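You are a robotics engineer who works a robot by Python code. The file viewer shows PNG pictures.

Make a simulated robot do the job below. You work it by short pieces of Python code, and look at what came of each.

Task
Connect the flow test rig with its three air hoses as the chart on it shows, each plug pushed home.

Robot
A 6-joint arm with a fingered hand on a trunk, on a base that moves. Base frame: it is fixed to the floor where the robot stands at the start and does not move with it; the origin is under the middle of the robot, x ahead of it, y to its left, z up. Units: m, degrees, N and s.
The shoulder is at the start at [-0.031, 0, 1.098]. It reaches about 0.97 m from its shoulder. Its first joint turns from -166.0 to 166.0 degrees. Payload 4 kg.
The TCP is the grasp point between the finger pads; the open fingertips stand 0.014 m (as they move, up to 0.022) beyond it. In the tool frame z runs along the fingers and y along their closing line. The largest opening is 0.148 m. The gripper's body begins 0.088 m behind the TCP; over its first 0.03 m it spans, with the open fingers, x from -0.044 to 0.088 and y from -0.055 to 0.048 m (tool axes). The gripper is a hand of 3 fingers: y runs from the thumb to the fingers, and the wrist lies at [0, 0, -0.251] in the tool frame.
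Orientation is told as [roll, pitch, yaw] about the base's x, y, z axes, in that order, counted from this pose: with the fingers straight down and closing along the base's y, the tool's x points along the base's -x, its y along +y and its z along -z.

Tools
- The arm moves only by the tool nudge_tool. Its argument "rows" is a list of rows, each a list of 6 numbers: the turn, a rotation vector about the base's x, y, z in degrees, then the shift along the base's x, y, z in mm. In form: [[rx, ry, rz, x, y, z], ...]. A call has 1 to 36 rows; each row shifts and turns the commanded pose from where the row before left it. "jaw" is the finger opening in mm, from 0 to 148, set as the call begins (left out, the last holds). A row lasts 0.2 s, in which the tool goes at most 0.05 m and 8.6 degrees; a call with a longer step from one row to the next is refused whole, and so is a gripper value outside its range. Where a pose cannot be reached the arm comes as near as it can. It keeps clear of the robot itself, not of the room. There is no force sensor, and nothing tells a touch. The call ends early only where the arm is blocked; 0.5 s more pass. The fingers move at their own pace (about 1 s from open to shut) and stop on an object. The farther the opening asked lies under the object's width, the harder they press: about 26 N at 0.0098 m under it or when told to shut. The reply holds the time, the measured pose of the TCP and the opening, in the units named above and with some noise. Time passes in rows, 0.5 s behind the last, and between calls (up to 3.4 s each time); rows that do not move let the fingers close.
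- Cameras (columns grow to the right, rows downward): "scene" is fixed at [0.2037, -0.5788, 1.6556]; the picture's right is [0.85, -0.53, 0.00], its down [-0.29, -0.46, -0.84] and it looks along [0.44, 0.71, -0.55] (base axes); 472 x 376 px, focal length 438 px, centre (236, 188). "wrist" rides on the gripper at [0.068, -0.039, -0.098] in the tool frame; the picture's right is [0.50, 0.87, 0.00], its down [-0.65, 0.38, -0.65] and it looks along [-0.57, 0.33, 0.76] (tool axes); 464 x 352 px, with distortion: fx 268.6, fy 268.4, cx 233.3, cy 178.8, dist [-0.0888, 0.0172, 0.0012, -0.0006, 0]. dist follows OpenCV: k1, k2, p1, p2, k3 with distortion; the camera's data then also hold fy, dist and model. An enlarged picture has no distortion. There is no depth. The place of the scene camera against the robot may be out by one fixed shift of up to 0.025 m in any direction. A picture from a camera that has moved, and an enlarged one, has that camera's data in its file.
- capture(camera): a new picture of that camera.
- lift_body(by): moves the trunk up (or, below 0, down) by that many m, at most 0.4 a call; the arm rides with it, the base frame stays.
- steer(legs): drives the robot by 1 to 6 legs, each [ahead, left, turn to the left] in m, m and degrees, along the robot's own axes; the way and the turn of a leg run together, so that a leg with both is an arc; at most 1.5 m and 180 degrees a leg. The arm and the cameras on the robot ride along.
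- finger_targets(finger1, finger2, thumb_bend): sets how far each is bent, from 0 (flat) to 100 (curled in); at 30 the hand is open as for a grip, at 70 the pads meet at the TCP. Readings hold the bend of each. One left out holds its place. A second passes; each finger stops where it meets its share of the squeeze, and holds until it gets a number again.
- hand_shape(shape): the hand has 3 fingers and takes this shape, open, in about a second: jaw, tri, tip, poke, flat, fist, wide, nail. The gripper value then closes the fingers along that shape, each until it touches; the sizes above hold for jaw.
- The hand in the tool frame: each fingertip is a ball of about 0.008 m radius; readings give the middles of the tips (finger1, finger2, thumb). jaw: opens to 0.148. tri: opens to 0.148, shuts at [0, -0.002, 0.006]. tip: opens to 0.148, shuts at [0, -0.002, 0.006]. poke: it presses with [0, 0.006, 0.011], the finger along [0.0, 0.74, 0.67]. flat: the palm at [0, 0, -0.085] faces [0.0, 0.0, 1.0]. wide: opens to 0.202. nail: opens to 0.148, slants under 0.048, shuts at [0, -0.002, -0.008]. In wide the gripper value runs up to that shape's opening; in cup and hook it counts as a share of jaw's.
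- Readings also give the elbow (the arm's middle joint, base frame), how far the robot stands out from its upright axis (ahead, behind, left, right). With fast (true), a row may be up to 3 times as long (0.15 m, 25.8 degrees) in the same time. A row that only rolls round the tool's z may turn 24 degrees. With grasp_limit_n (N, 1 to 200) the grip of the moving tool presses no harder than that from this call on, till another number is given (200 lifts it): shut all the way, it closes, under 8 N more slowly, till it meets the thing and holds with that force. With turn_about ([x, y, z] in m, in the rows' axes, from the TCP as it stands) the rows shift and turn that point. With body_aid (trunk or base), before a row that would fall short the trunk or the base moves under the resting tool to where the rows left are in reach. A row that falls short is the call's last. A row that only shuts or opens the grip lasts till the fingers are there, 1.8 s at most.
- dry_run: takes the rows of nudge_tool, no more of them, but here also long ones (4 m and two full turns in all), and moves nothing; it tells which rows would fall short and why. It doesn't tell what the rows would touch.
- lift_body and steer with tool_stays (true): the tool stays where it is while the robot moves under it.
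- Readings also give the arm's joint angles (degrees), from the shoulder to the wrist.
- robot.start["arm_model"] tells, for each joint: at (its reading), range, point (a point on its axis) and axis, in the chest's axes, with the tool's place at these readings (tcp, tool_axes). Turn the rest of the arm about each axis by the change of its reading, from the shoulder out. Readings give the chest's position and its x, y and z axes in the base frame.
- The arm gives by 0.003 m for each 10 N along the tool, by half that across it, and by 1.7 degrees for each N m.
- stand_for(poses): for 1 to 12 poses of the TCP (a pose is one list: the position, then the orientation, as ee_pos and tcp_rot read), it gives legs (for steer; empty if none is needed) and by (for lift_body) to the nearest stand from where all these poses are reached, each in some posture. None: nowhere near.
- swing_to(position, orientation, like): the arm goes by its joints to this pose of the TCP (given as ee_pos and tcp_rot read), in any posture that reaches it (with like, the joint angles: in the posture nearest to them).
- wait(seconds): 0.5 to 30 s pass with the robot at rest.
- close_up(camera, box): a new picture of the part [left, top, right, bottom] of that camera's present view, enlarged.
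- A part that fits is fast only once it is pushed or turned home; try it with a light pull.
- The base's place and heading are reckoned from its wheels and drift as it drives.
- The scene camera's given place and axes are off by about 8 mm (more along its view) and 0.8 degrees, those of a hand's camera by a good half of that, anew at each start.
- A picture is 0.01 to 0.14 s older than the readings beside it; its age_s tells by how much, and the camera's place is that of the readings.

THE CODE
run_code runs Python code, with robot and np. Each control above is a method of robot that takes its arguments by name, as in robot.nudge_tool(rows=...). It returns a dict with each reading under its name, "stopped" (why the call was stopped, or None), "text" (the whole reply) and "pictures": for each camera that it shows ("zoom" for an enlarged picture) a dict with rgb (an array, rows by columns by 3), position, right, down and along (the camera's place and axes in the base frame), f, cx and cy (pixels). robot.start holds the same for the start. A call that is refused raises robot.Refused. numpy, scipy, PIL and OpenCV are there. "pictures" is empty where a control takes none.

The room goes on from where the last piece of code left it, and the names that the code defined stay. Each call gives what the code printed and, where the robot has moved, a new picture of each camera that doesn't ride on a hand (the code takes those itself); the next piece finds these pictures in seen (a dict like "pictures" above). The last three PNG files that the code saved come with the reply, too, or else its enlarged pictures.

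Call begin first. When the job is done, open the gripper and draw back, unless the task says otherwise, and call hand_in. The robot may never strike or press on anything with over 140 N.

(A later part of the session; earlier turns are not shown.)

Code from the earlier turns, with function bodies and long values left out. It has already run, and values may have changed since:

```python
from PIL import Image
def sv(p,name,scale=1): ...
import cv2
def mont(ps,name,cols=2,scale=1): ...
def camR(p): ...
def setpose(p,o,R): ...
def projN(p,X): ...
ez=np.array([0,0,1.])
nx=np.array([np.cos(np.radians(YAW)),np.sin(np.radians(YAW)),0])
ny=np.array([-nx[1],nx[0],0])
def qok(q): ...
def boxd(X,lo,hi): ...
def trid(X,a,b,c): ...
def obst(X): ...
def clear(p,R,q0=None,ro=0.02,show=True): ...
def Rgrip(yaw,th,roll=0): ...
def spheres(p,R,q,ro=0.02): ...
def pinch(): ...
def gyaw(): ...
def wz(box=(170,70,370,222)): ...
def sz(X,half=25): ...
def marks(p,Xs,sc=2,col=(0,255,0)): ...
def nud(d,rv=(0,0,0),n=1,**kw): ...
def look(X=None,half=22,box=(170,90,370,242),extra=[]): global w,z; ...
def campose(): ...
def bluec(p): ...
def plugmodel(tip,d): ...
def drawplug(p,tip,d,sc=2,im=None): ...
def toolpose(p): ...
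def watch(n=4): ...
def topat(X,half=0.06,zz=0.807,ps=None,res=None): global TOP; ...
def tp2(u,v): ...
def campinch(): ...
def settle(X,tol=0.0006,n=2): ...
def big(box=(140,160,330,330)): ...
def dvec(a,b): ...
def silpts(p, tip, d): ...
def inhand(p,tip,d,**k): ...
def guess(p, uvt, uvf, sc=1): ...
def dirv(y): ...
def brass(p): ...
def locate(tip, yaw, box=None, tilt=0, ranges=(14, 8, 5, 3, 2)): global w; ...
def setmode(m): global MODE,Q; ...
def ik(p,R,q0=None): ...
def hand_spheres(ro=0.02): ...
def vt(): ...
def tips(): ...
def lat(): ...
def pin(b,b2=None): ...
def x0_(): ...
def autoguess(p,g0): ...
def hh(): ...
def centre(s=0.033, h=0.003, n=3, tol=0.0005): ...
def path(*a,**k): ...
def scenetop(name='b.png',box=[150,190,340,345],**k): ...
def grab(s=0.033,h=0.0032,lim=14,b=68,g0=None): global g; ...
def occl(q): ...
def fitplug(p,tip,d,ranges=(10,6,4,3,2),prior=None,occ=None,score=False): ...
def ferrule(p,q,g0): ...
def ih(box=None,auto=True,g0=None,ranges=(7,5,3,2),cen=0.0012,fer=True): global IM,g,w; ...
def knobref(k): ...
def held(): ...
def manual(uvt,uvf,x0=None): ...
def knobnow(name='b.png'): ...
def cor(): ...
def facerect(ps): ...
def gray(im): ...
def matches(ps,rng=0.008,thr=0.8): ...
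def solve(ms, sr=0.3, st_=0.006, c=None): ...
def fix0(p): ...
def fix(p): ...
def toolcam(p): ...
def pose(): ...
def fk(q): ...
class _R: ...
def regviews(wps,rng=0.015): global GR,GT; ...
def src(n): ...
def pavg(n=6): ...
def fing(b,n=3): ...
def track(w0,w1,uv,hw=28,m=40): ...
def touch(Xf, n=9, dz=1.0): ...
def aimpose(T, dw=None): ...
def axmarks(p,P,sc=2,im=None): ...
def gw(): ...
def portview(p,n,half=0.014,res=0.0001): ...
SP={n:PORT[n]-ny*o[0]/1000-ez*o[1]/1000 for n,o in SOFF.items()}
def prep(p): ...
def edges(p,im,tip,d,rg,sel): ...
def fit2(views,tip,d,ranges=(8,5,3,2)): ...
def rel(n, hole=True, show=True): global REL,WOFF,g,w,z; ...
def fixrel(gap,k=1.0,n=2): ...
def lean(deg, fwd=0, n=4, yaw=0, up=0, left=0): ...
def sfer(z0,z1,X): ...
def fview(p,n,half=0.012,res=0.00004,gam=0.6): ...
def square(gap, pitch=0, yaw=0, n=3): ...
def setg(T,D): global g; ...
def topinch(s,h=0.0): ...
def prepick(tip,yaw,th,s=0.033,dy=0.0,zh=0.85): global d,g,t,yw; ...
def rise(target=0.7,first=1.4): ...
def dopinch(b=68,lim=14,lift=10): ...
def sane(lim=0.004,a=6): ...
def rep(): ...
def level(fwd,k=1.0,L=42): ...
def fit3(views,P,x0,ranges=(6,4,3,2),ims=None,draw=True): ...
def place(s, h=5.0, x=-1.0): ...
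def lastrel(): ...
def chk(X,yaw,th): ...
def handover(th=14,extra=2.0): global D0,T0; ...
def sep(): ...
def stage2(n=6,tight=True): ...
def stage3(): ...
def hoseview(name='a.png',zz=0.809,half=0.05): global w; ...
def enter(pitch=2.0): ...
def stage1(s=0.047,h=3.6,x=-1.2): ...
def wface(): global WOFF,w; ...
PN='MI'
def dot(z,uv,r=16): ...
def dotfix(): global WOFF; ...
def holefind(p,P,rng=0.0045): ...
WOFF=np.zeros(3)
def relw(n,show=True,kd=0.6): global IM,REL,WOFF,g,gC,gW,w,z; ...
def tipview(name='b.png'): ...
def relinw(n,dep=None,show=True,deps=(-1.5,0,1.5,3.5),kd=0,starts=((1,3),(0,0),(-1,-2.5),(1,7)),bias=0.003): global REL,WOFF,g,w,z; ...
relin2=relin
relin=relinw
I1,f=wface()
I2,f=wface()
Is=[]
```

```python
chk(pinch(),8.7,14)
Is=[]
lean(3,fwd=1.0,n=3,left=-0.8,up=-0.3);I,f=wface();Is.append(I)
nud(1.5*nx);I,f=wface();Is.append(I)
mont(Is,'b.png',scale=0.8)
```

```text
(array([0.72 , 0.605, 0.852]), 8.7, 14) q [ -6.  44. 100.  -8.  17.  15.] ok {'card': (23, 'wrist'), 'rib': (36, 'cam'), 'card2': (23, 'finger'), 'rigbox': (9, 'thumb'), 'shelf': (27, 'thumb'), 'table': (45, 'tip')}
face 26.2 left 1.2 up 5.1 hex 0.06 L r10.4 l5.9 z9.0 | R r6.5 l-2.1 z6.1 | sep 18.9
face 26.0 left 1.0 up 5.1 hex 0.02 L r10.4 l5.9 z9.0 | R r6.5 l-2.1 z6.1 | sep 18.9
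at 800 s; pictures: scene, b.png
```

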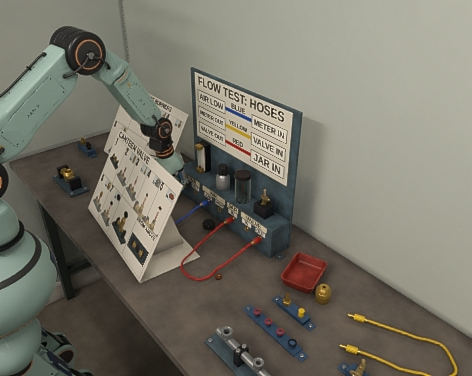

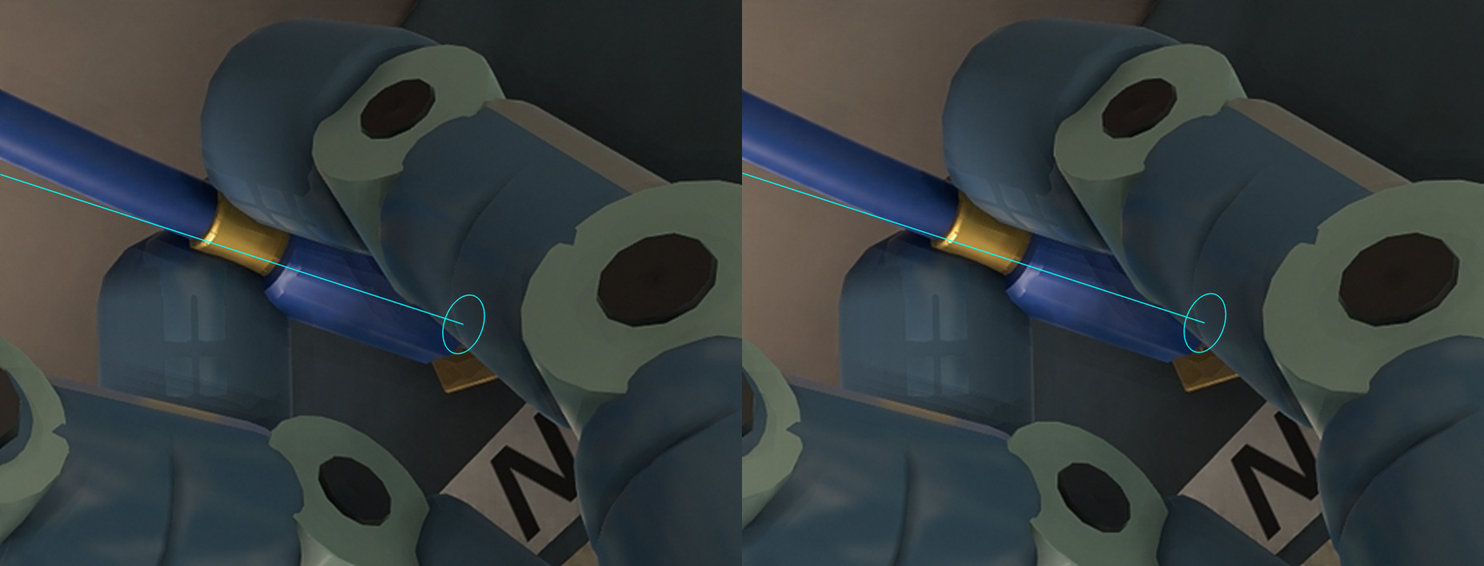

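```python
Is=[]
nud(-1.5*ny);I,f=wface();Is.append(I)
nud(-1.2*ny);I,f=wface();Is.append(I)
mont(Is,'b.png',scale=0.8)
```

```text
face 24.9 left -0.2 up 5.0 hex 0.03 L r10.0 l6.8 z9.3 | R r6.9 l-3.1 z6.0 | sep 19.9
face 25.1 left -1.4 up 4.2 hex 0.03 L r10.8 l7.1 z8.7 | R r5.5 l-4.0 z4.8 | sep 20.0
at 801 s; pictures: scene, b.png
```

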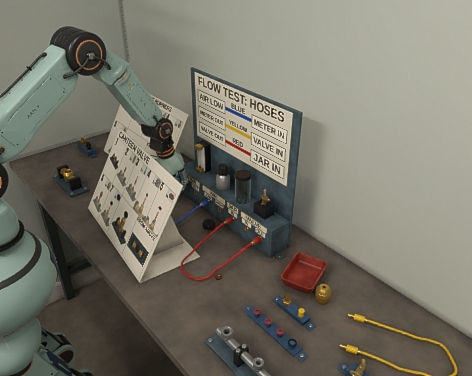

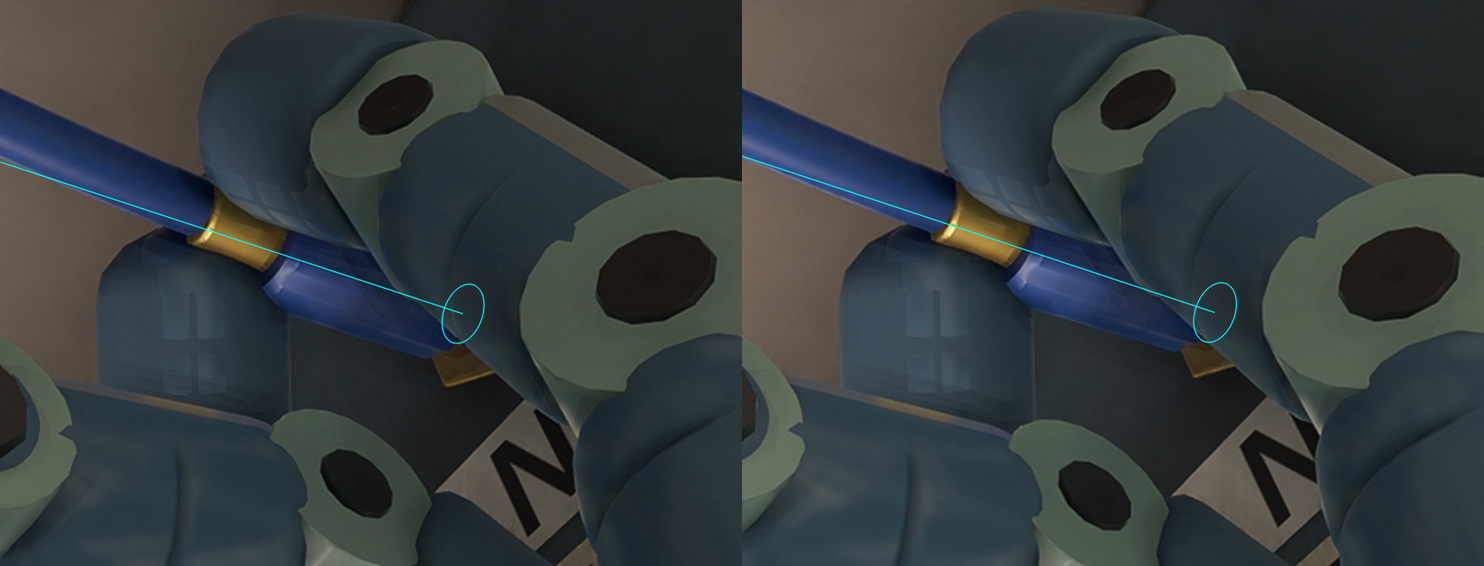

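```python
def hexpts(P): return np.array([P+0.00947*(np.sin(a)*ny+np.cos(a)*ez) for a in np.radians(np.arange(0,361,60))])
def overlay(deps=(9.5,15.5),box=(230,130,320,198),name='a.png'):
    P=SP[PN];q=wz(box);w2=setpose(q,q['position']+WOFF,camR(q))
    im=cv2.resize(np.clip(np.asarray(q['rgb']).astype(float)*1.6,0,255).astype('uint8'),None,fx=2,fy=2,interpolation=cv2.INTER_CUBIC)
    def pl(X,col):
        u,v=projN(w2,X);cv2.polylines(im,[np.round(np.c_[u,v]*32).astype('int32')],False,col,1,cv2.LINE_AA,4)
    pl(hexpts(P),(0,255,255))
    for dp,col in zip(deps,[(255,0,0),(0,255,0),(255,255,0)]):
        t=P+dp/1000*nx;X,N,tag=silpts(w2,t,nx)[:3]
        u,v=projN(w2,X)
        for a_,b_ in zip(u,v):cv2.circle(im,(int(a_*2),int(b_*2)),2,col,-1)
    sv({'rgb':im},name)
overlay()
```

```text
at 801 s; pictures: a.png
```

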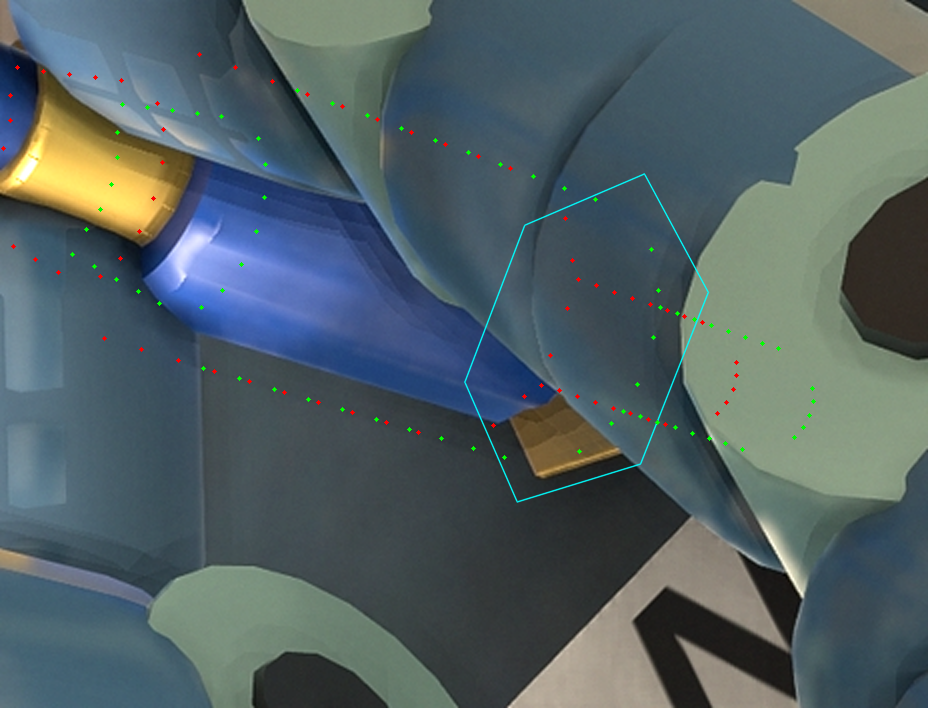

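```python
MASKPLUG=False
nud(1.5*nx+0.4*ez);I,f=wface();sv({'rgb':I},'b.png');overlay()
```

```text
face 24.2 left -1.8 up 5.2 hex 0.46 L r10.8 l7.1 z8.7 | R r5.5 l-4.0 z4.8 | sep 20.0
at 801 s; pictures: scene, b.png, a.png
```

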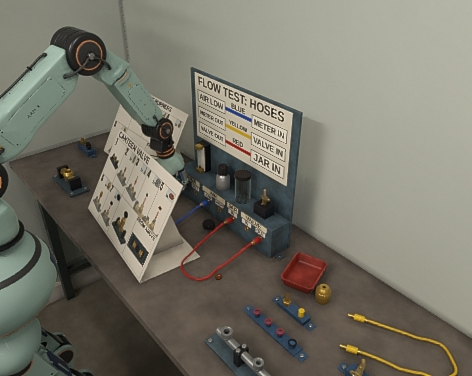

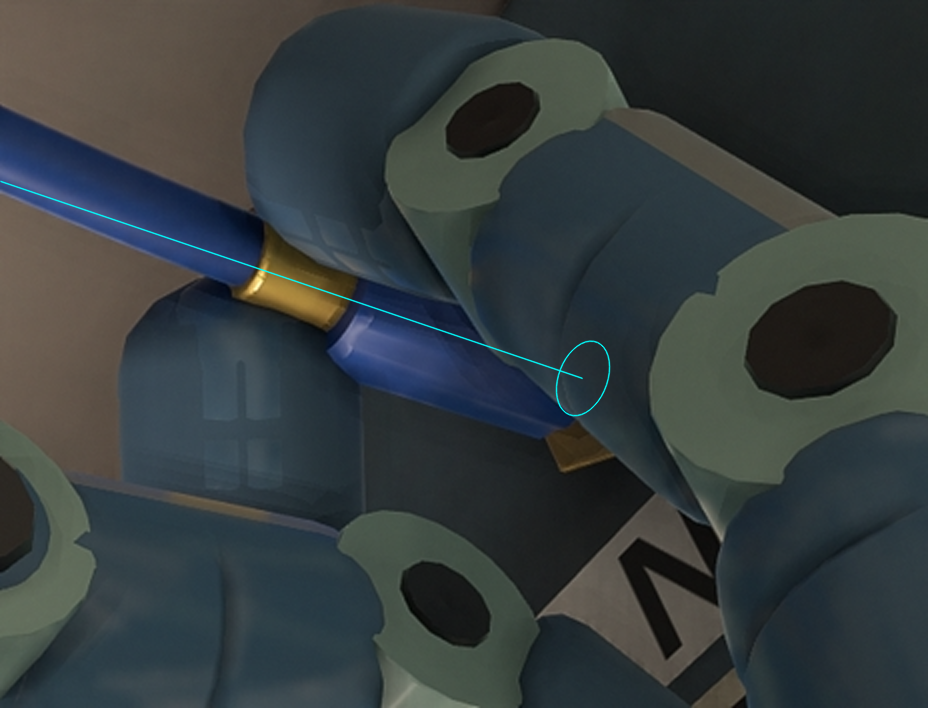

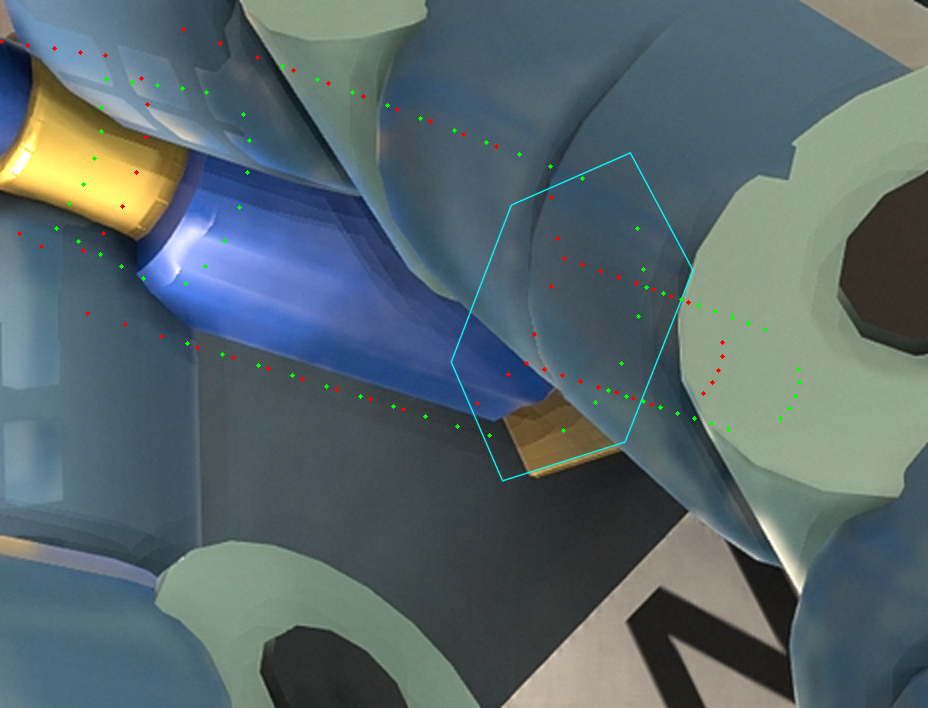

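```python
nud(1.5*nx);I,f=wface();overlay();z=sz(SP[PN]-0.03*nx,18);sv(z,'b.png',2)
```

```text
face 23.3 left -2.5 up 5.4 hex 0.38 L r10.0 l8.3 z8.7 | R r5.5 l-4.0 z4.8 | sep 19.9
at 802 s; pictures: scene, a.png, b.png
```

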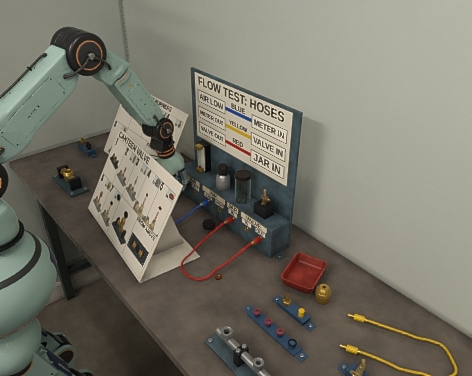

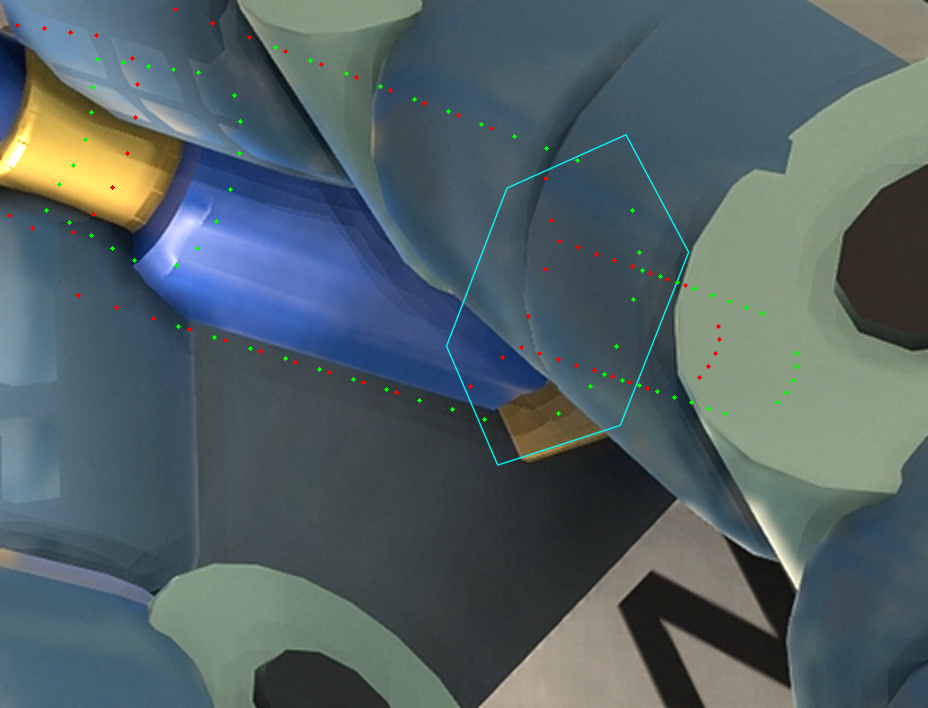

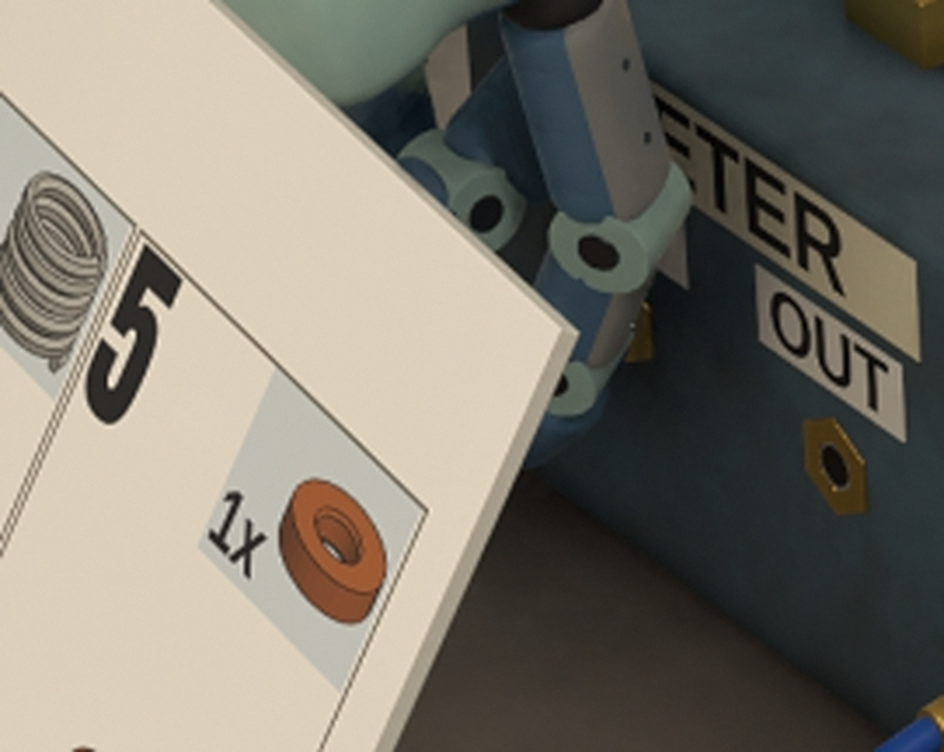

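```python
nud(-7.5*nx+1.5*ny,n=3);nud([0,0,0],grasp_limit_n=14);fing(61)
relin(PN,11,deps=(-1.5,0,2,4.5));lastrel()
```

```text
pin 61 61 [60.0, 61.0, 100.0] L r23.8 l3.7 z10.5 | R r25.9 l-1.6 z5.1 | sep 46.1 804.9
IN depth 12.3 yaw 2.8 pitch 1.4 (hex 1.26, score 36) x 0.5 h 4.8 s 37.0 L r23.8 l3.7 z10.5 | R r25.9 l-1.6 z5.1 | sep 46.1 face 26.3 left -1.6 up 5.8
      off left 0.1 up 0.2 ferrule off [-1.8 -0.8]
at 805 s; pictures: scene, a.png, b.png
```

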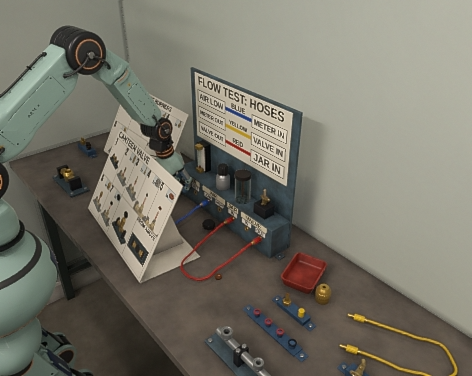

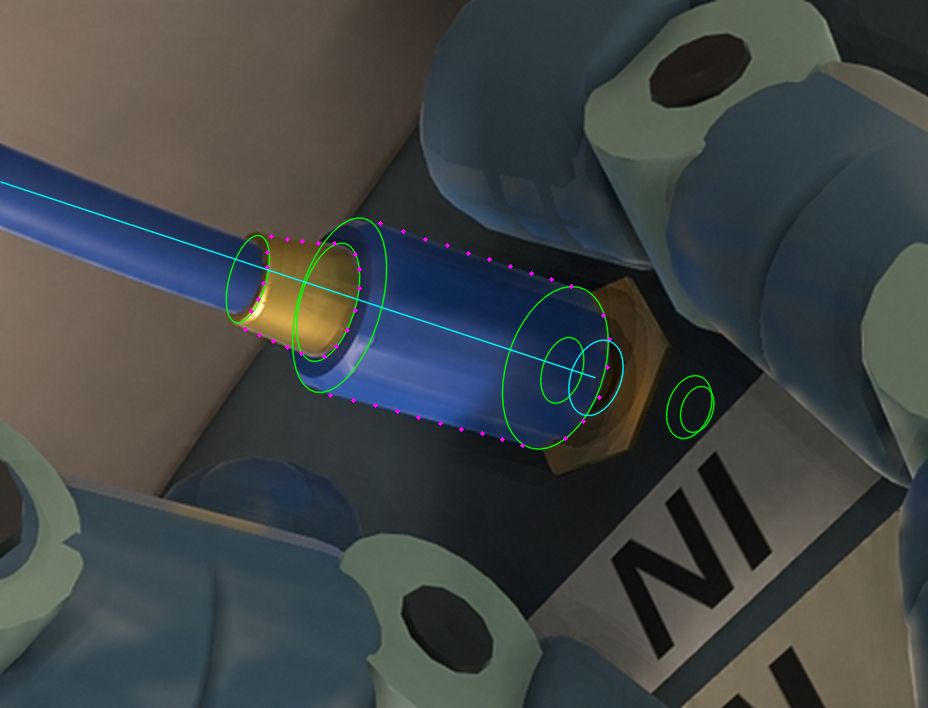

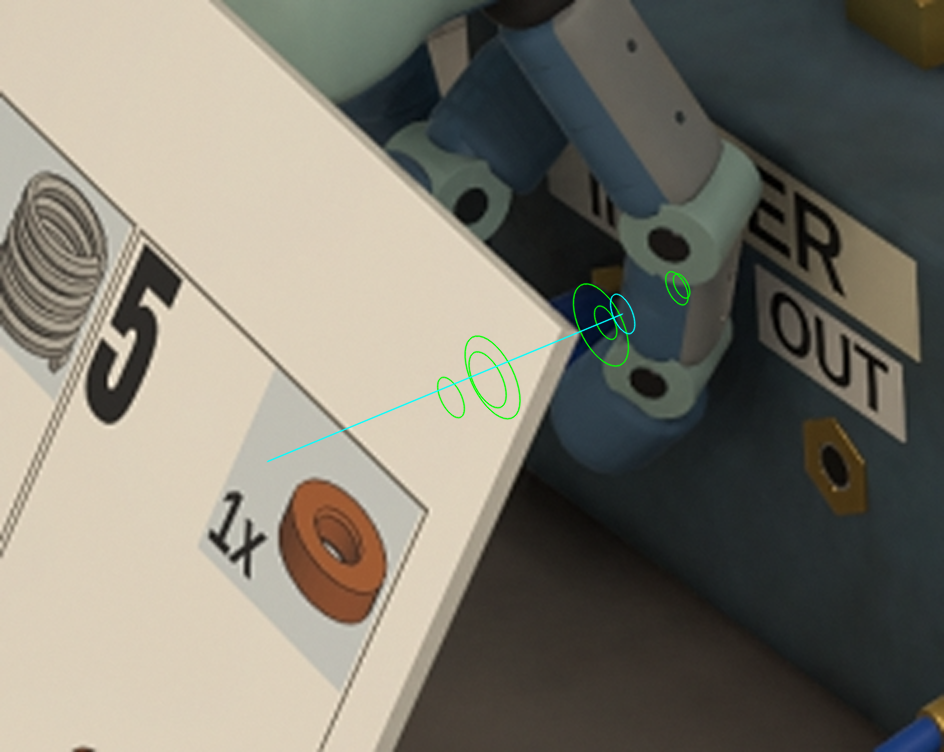

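```python
nud(-8.5*nx,n=3);fing(63)
relin(PN,12.3,deps=(-1,0,1));lastrel()
relin(PN,12.3,deps=(-1,0,1));lastrel()
```

```text
pin 63 63 [63.0, 63.0, 100.0] L r21.4 l0.3 z5.7 | R r21.1 l-0.1 z5.2 | sep 37.0 806.7
IN depth 12.0 yaw 2.8 pitch 1.7 (hex 1.18, score 29) x -0.6 h 7.7 s 45.5 L r21.4 l0.3 z5.7 | R r21.1 l-0.1 z5.2 | sep 37.0 face 35.1 left -1.0 up 5.9
      off left 0.6 up 0.1 ferrule off [-1.3 -1. ]
IN depth 11.9 yaw 2.7 pitch 1.5 (hex 1.19, score 29) x -0.5 h 7.6 s 45.5 L r21.4 l0.3 z5.7 | R r21.1 l-0.1 z5.2 | sep 37.0 face 35.1 left -1.0 up 5.9
      off left 0.6 up 0.1 ferrule off [-1.2 -1. ]
at 807 s; pictures: scene, a.png, b.png
```

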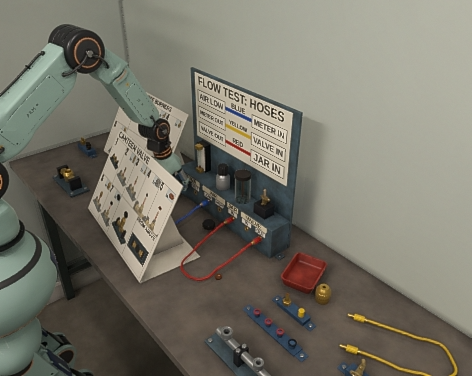

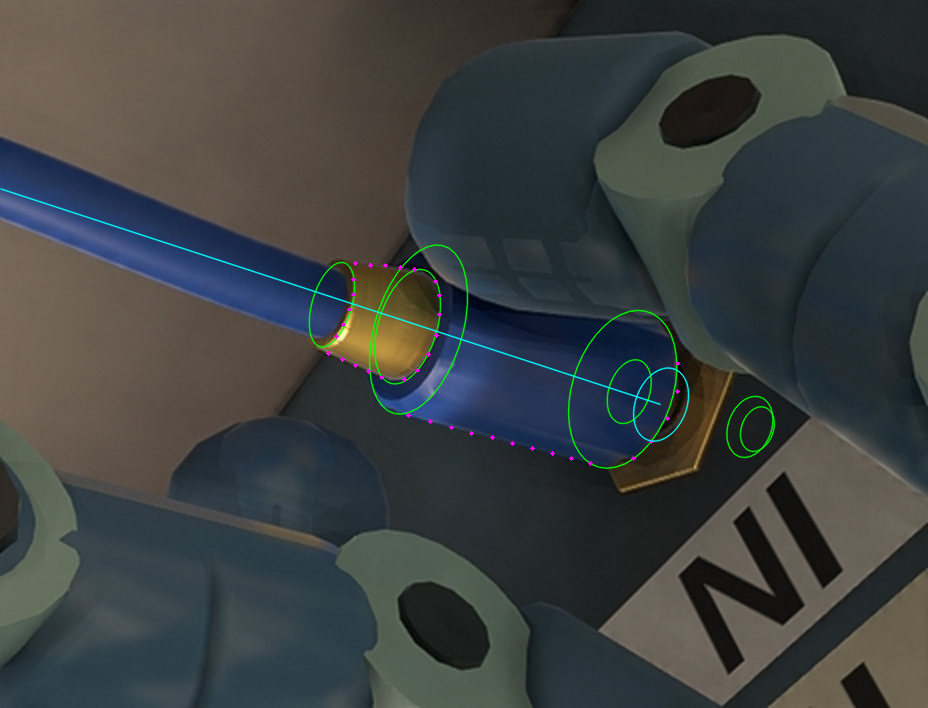

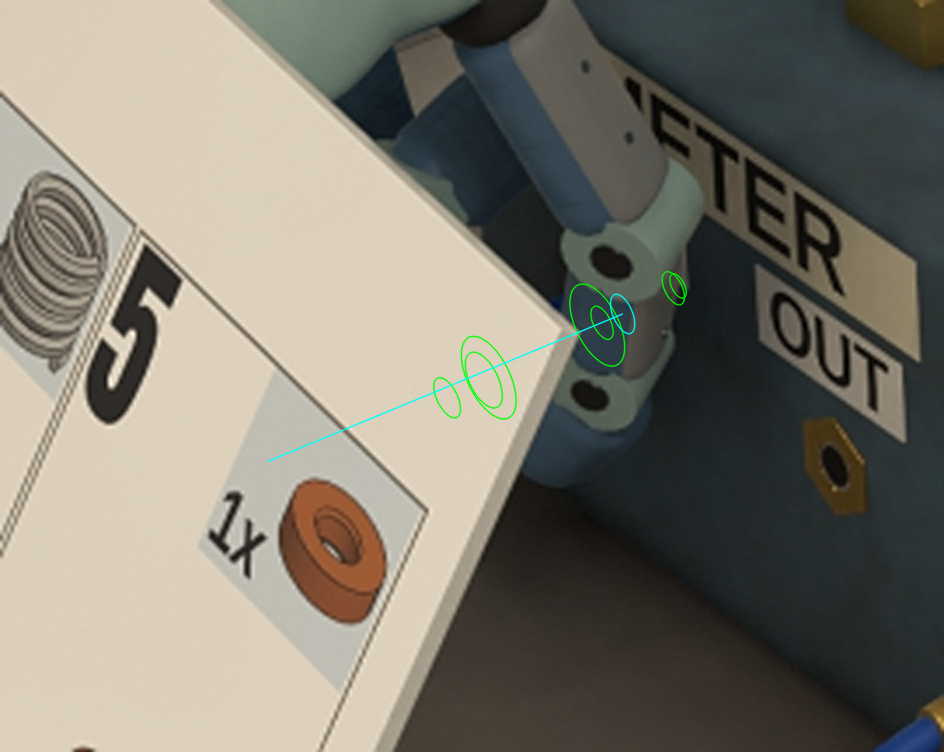

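```python
place(0.0465,4.2,x=-1.2);pin(66);nud([0,0,0],grasp_limit_n=40);pin(68.3);Is=[];I,f=wface();Is.append(I)
nud(2.5*nx+1.0*ny+0.7*ez,n=2);I,f=wface();Is.append(I)
nud(2.0*nx,n=1);I,f=wface();Is.append(I)
mont(Is,'b.png',scale=0.7)
```

```text
move [ 0.3  1.  -2.7]
pin 66 66 [66.0, 66.0, 100.0] L r15.5 l-0.3 z6.3 | R r15.8 l0.4 z6.0 | sep 26.8 808.3
pin 68.3 68.3 [68.0, 68.0, 100.0] L r11.9 l-0.5 z5.5 | R r12.5 l0.1 z5.7 | sep 20.9 809.9
face 34.1 left -0.1 up 2.0 hex 0.69 L r11.9 l-0.5 z5.5 | R r12.5 l0.1 z5.7 | sep 20.9
face 31.7 left -0.2 up 1.9 hex 0.76 L r10.8 l1.4 z5.1 | R r11.1 l-0.4 z5.3 | sep 19.9
face 31.2 left 0.5 up 2.3 hex 0.73 L r10.5 l1.3 z5.1 | R r10.2 l-1.5 z4.7 | sep 19.3
at 811 s; pictures: scene, b.png
```

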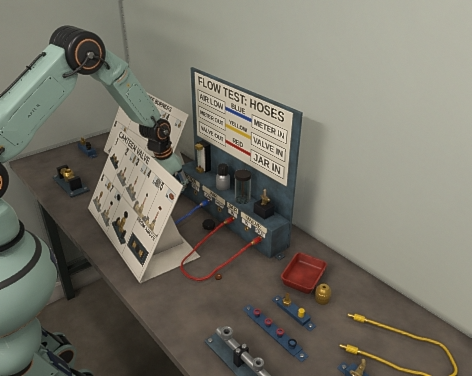

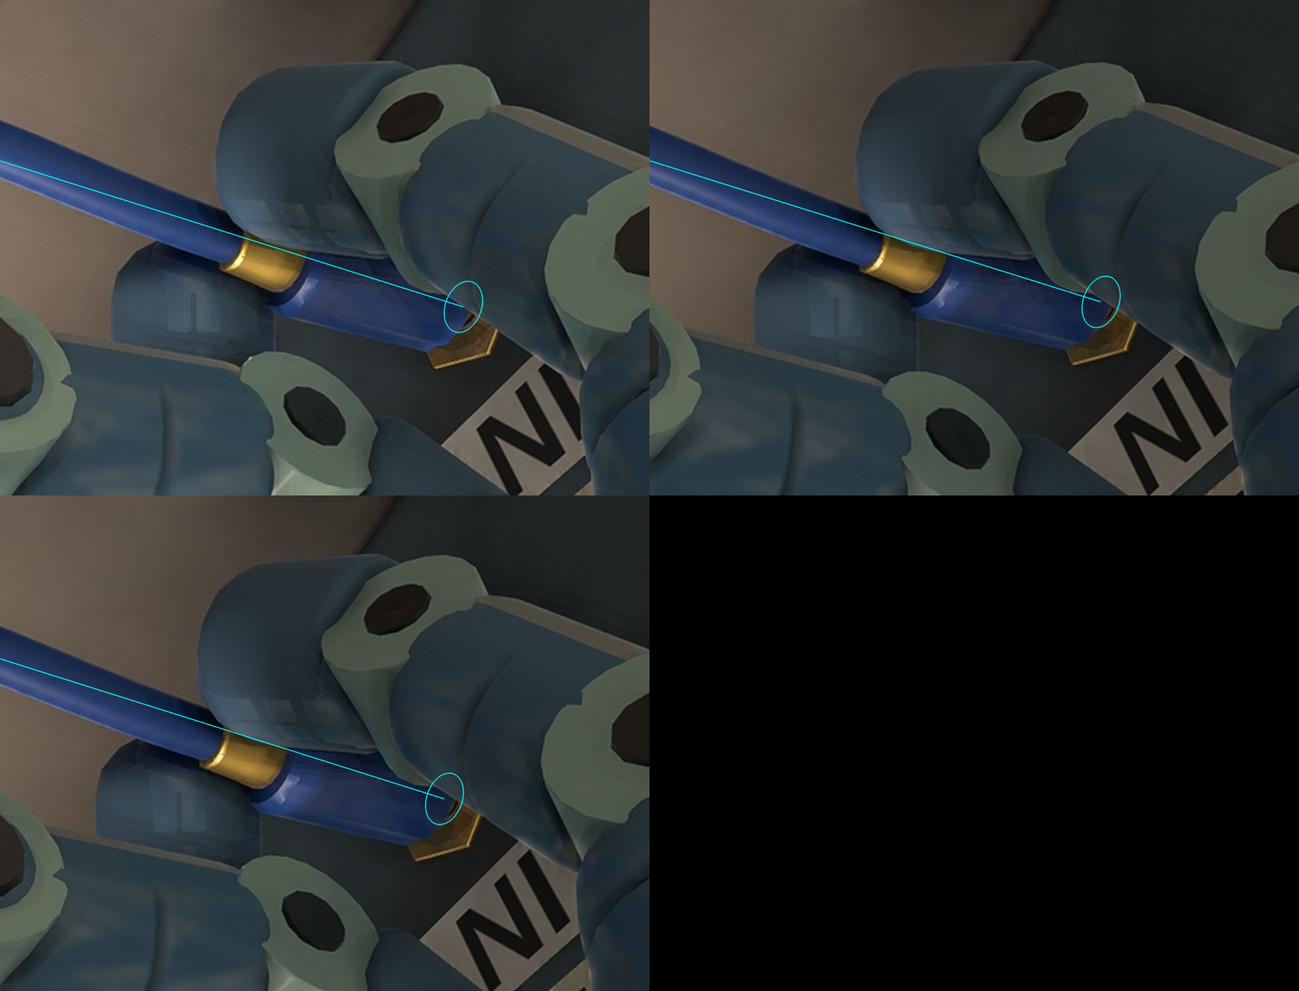

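```python
Is=[]
nud(1.5*ny+1.2*ez,n=1);I,f=wface();Is.append(I)
nud(0.8*ny+0.5*ez+1.5*nx,n=1);I,f=wface();Is.append(I)
mont(Is,'b.png',scale=0.8);overlay((12,15.5))
```

```text
face 31.6 left 1.9 up 4.0 hex 0.72 L r10.5 l1.3 z5.1 | R r11.5 l-1.2 z4.9 | sep 20.3
face 30.0 left 2.5 up 3.3 hex 0.78 L r10.8 l2.4 z4.8 | R r10.7 l-2.5 z4.7 | sep 21.1
at 812 s; pictures: scene, b.png, a.png
```

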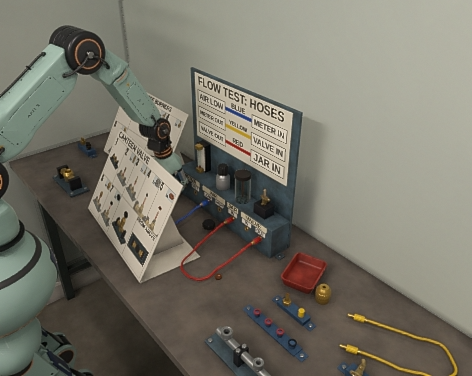

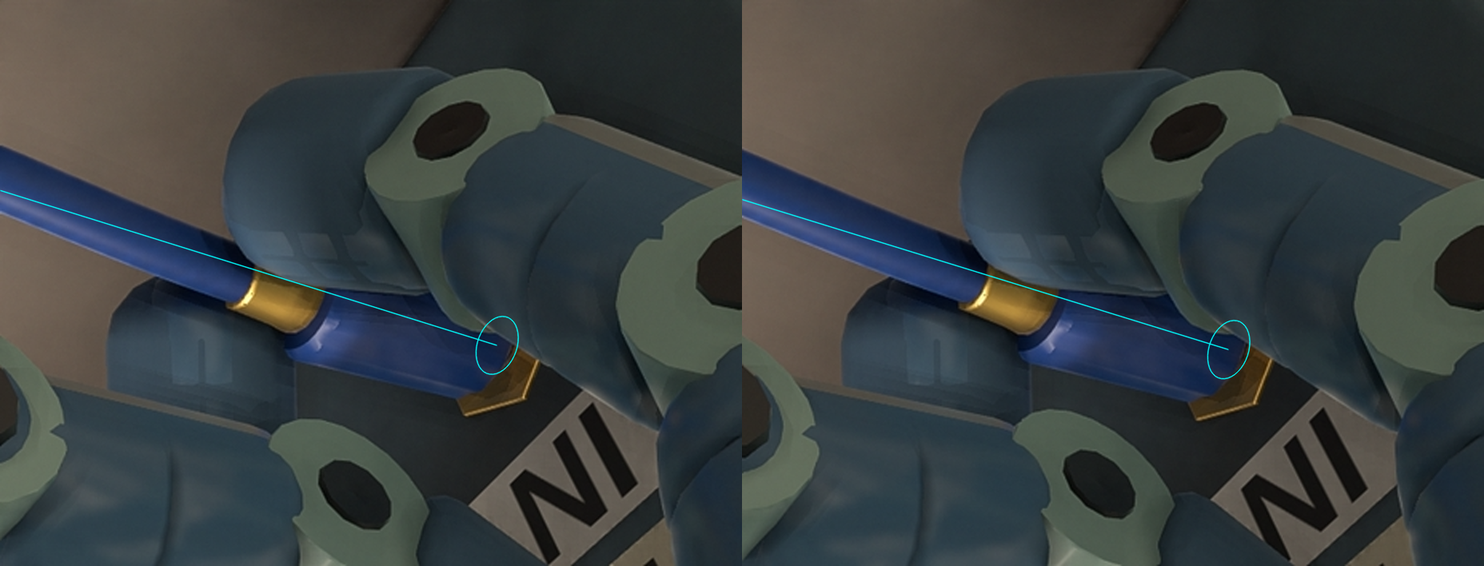

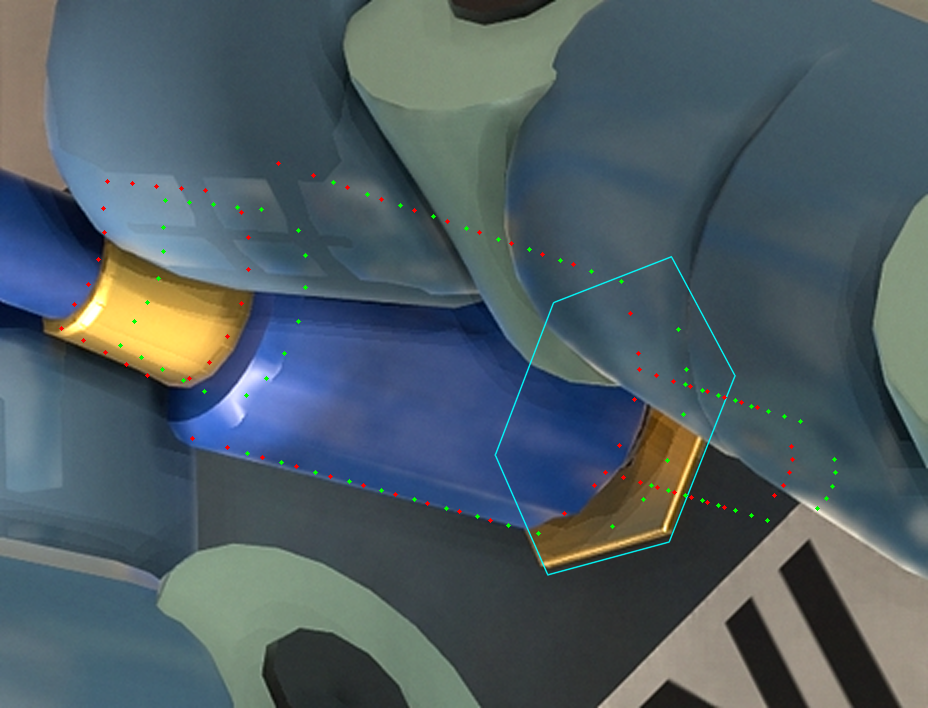

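```python
def ov(deps=(12,15.5)):
    overlay(deps,name='t.png');return np.asarray(Image.open('t.png'))
Is=[]
pin(70);I,f=wface();Is.append(ov())
for k in range(3):
    nud(1.7*nx+0.3*ez);I,f=wface();Is.append(ov())
    if sep()>24:break
mont(Is,'b.png',scale=0.7);import os;os.remove('t.png')
```

```text
pin 70 70 [68.0, 68.0, 100.0] L r9.4 l2.0 z8.6 | R r9.4 l-2.0 z7.9 | sep 18.2 812.8
face 30.4 left 2.5 up 4.7 hex 0.62 L r9.4 l2.0 z8.6 | R r9.4 l-2.0 z7.9 | sep 18.2
face 30.2 left 2.6 up 4.4 hex 0.62 L r9.7 l2.2 z7.2 | R r9.4 l-2.0 z7.9 | sep 18.6
face 28.4 left 2.6 up 4.4 hex 0.70 L r9.6 l1.7 z5.5 | R r10.2 l-2.3 z5.7 | sep 19.2
face 27.3 left 2.1 up 4.2 hex 0.68 L r9.4 l1.7 z7.0 | R r9.9 l-3.0 z7.7 | sep 19.1
at 814 s; pictures: scene, b.png
```

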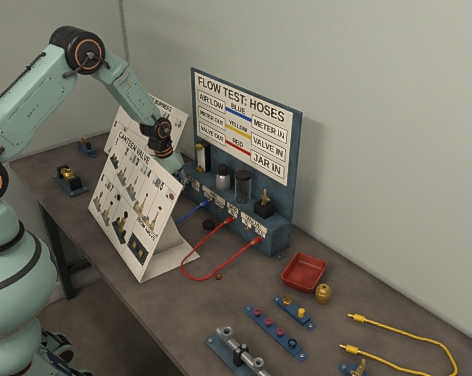

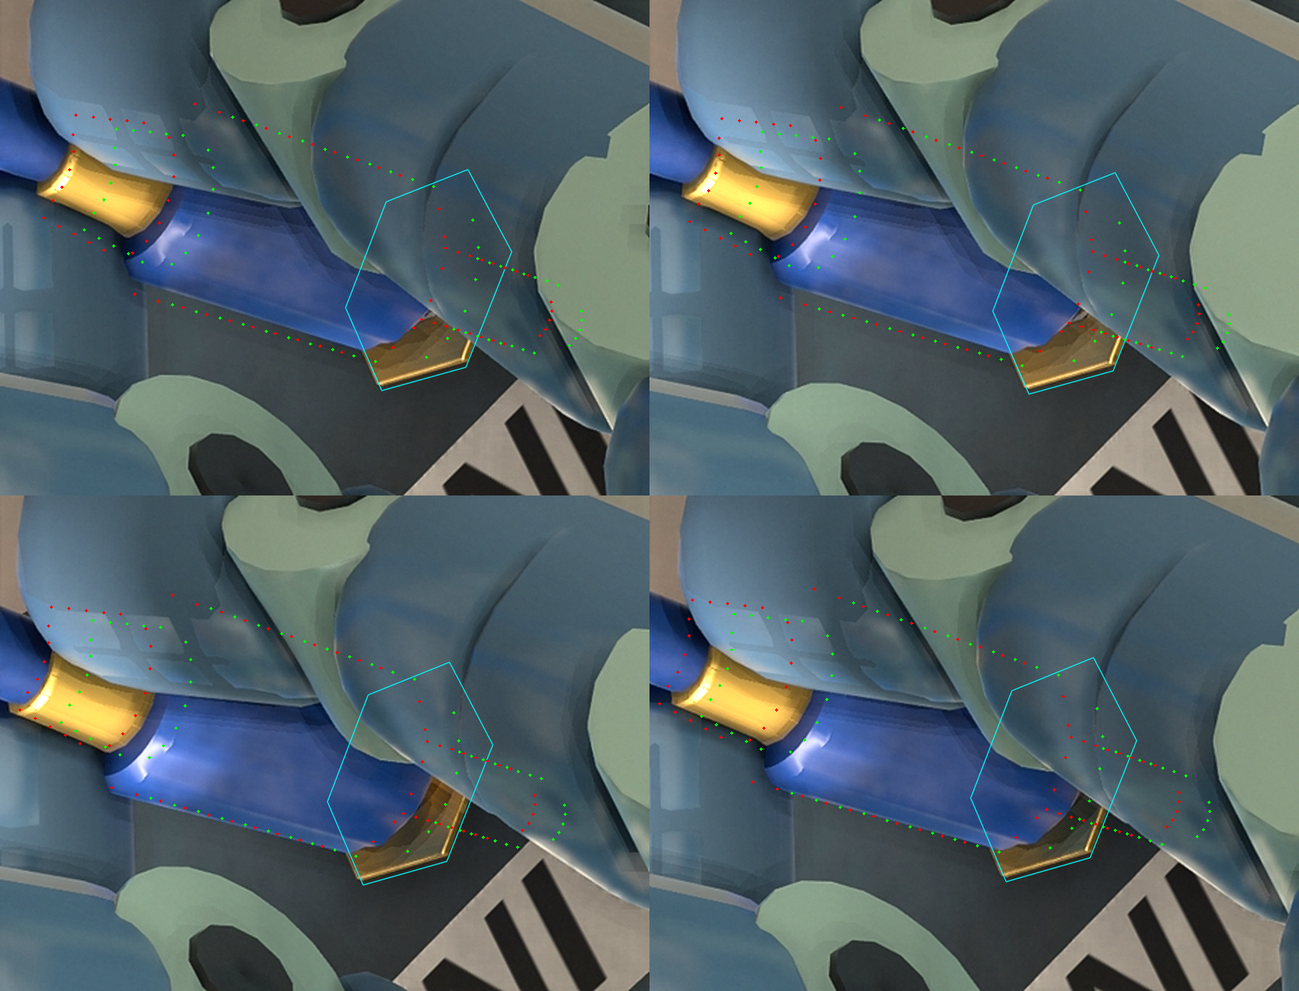

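```python
Is=[]
for k in range(2):
    nud(1.7*nx+0.2*ez);I,f=wface();Is.append(ov())
    if sep()>24:break
mont(Is,'b.png',scale=0.8);os.remove('t.png')
```

```text
face 24.3 left 3.2 up 5.5 hex 0.54 L r9.5 l3.2 z5.5 | R r10.9 l-4.3 z6.5 | sep 21.4
face 25.4 left 1.9 up 4.7 hex 0.59 L r9.3 l1.8 z5.8 | R r9.6 l-3.1 z7.4 | sep 18.9
at 815 s; pictures: scene, b.png
```

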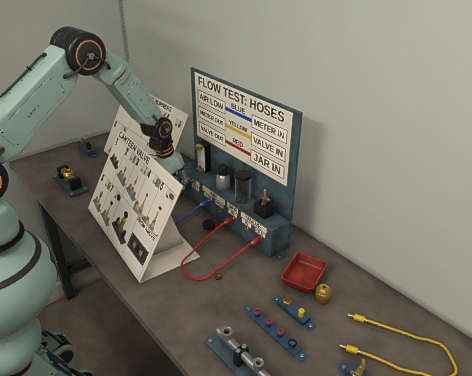

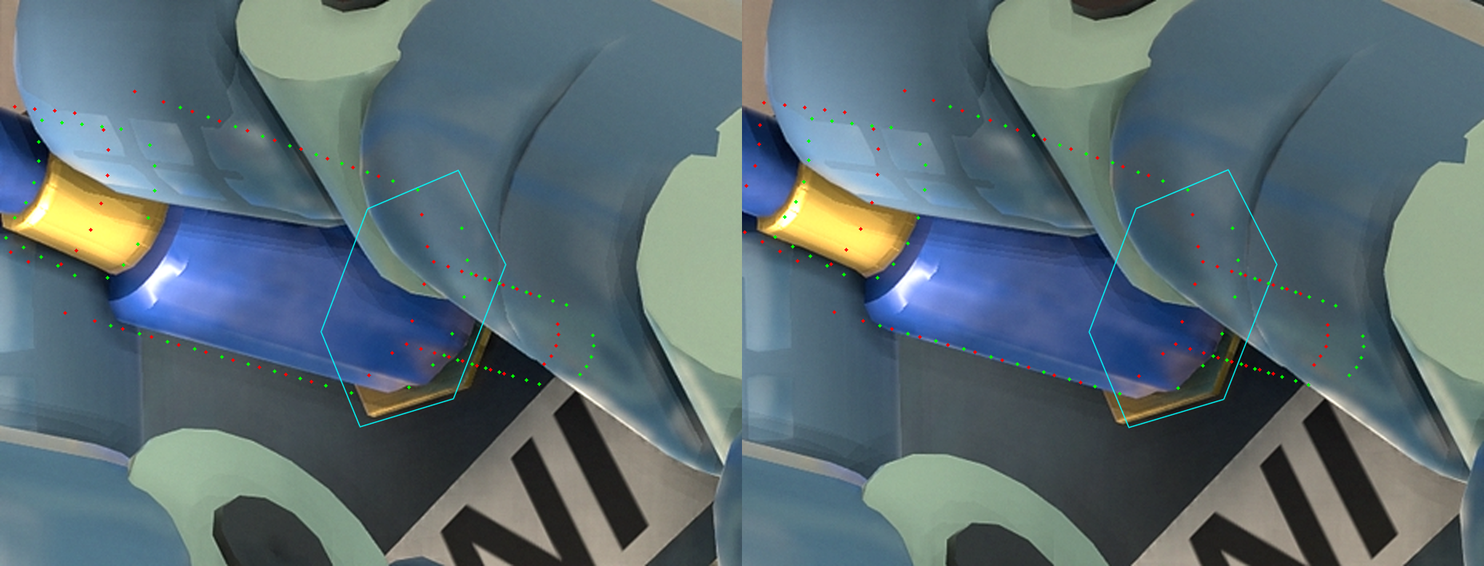

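```python
nud(0.8*nx);I,f=wface()
nud(-8*nx,n=3);I,f=wface();nud(-2.5*nx,n=2);I,f=wface();I1=ov()
nud(1.5*nx,grasp_limit_n=14);fing(61.5);relin(PN,15.5,deps=(-3,0));lastrel();sv({'rgb':I1},'b.png');os.remove('t.png')
```

```text
face 25.0 left 2.0 up 4.5 hex 0.57 L r8.8 l3.4 z6.2 | R r9.6 l-3.5 z5.6 | sep 19.4
face 29.8 left 3.0 up 5.3 hex 0.63 L r10.4 l-2.4 z8.1 | R r11.6 l0.6 z8.2 | sep 17.6
face 30.6 left 2.4 up 5.2 hex 0.64 L r11.3 l-2.7 z7.5 | R r12.7 l1.9 z8.3 | sep 18.5
pin 61.5 61.5 [61.0, 61.0, 100.0] L r24.2 l-0.3 z6.0 | R r25.0 l0.3 z5.9 | sep 42.3 819.5
IN depth 14.9 yaw -0.1 pitch -1.0 (hex 1.01, score 29) x -2.5 h 6.6 s 40.1 L r24.2 l-0.3 z6.0 | R r25.0 l0.3 z5.9 | sep 42.3 face 28.5 left 3.0 up 6.8
      off left 0.2 up 0.3 ferrule off [0.3 1. ]
at 819 s; pictures: scene, a.png, b.png
```

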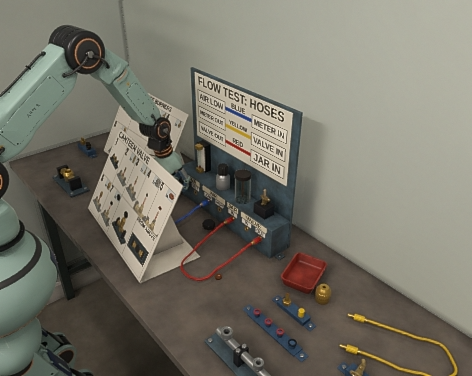

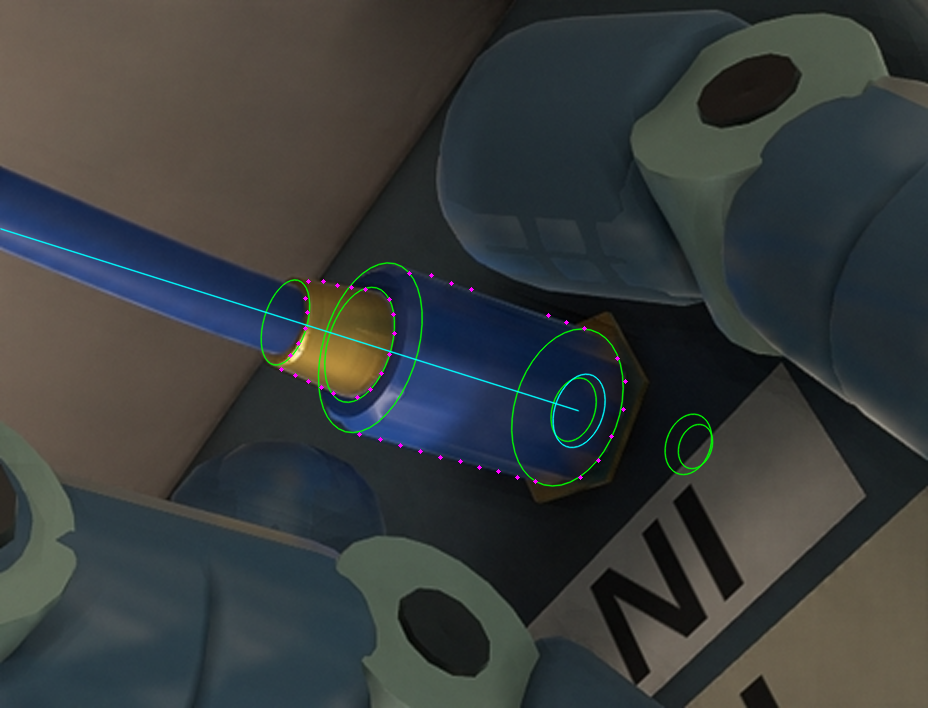

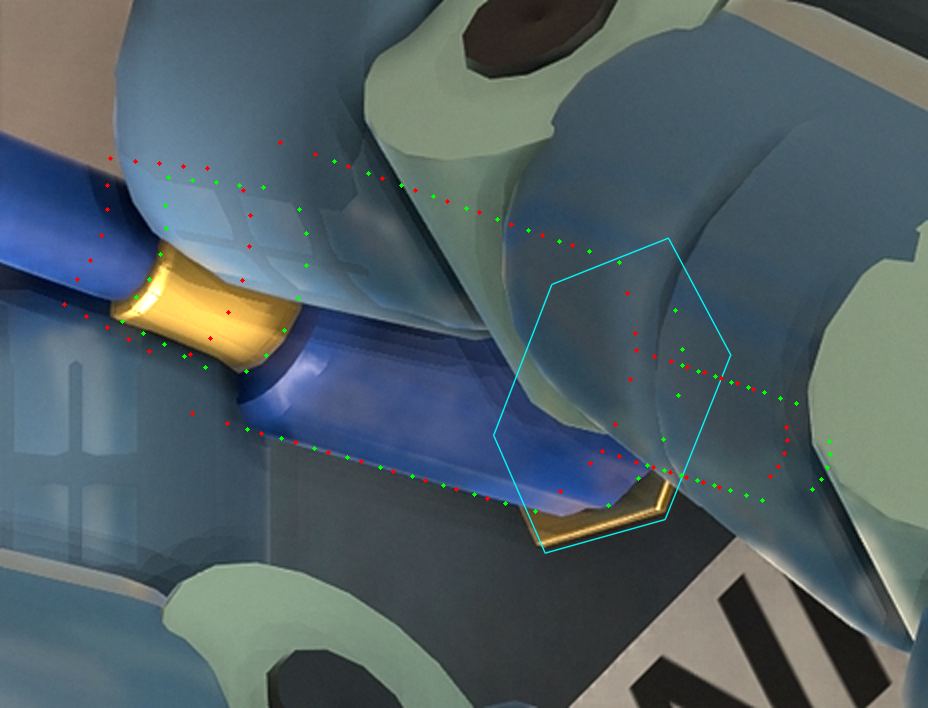

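```python
relin=relin2;MASKPLUG=False
nud(-8*nx+30*ez,n=3)
path([([0.70,0.57,0.96],Rgrip(8.7,4)),([0.70,0.52,1.12],Rgrip(8.7,0))],step=0.03)
Is=[]
for n in ['MI','AL','JI','VO']:
    z=sz(SP[n]-0.012*nx,10);Is.append(drawplug(z,SP[n]+0.0155*nx,nx))
mont(Is,'a.png',scale=0.6)
```

```text
rows 9 q end [ 3. 23. 85.  0. 67. -2.]  {'card': (17, 'cam'), 'rib': (39, 'cam'), 'rigbox': (29, 'finger'), 'shelf': (38, 'thumb')}
pinch [0.7028 0.5209 1.1227] yaw 8.9 j [2.5, 22.6, 0.0, 84.9, 0.0, 67.2, -1.4] t 822.8
at 823 s; pictures: scene, a.png
```

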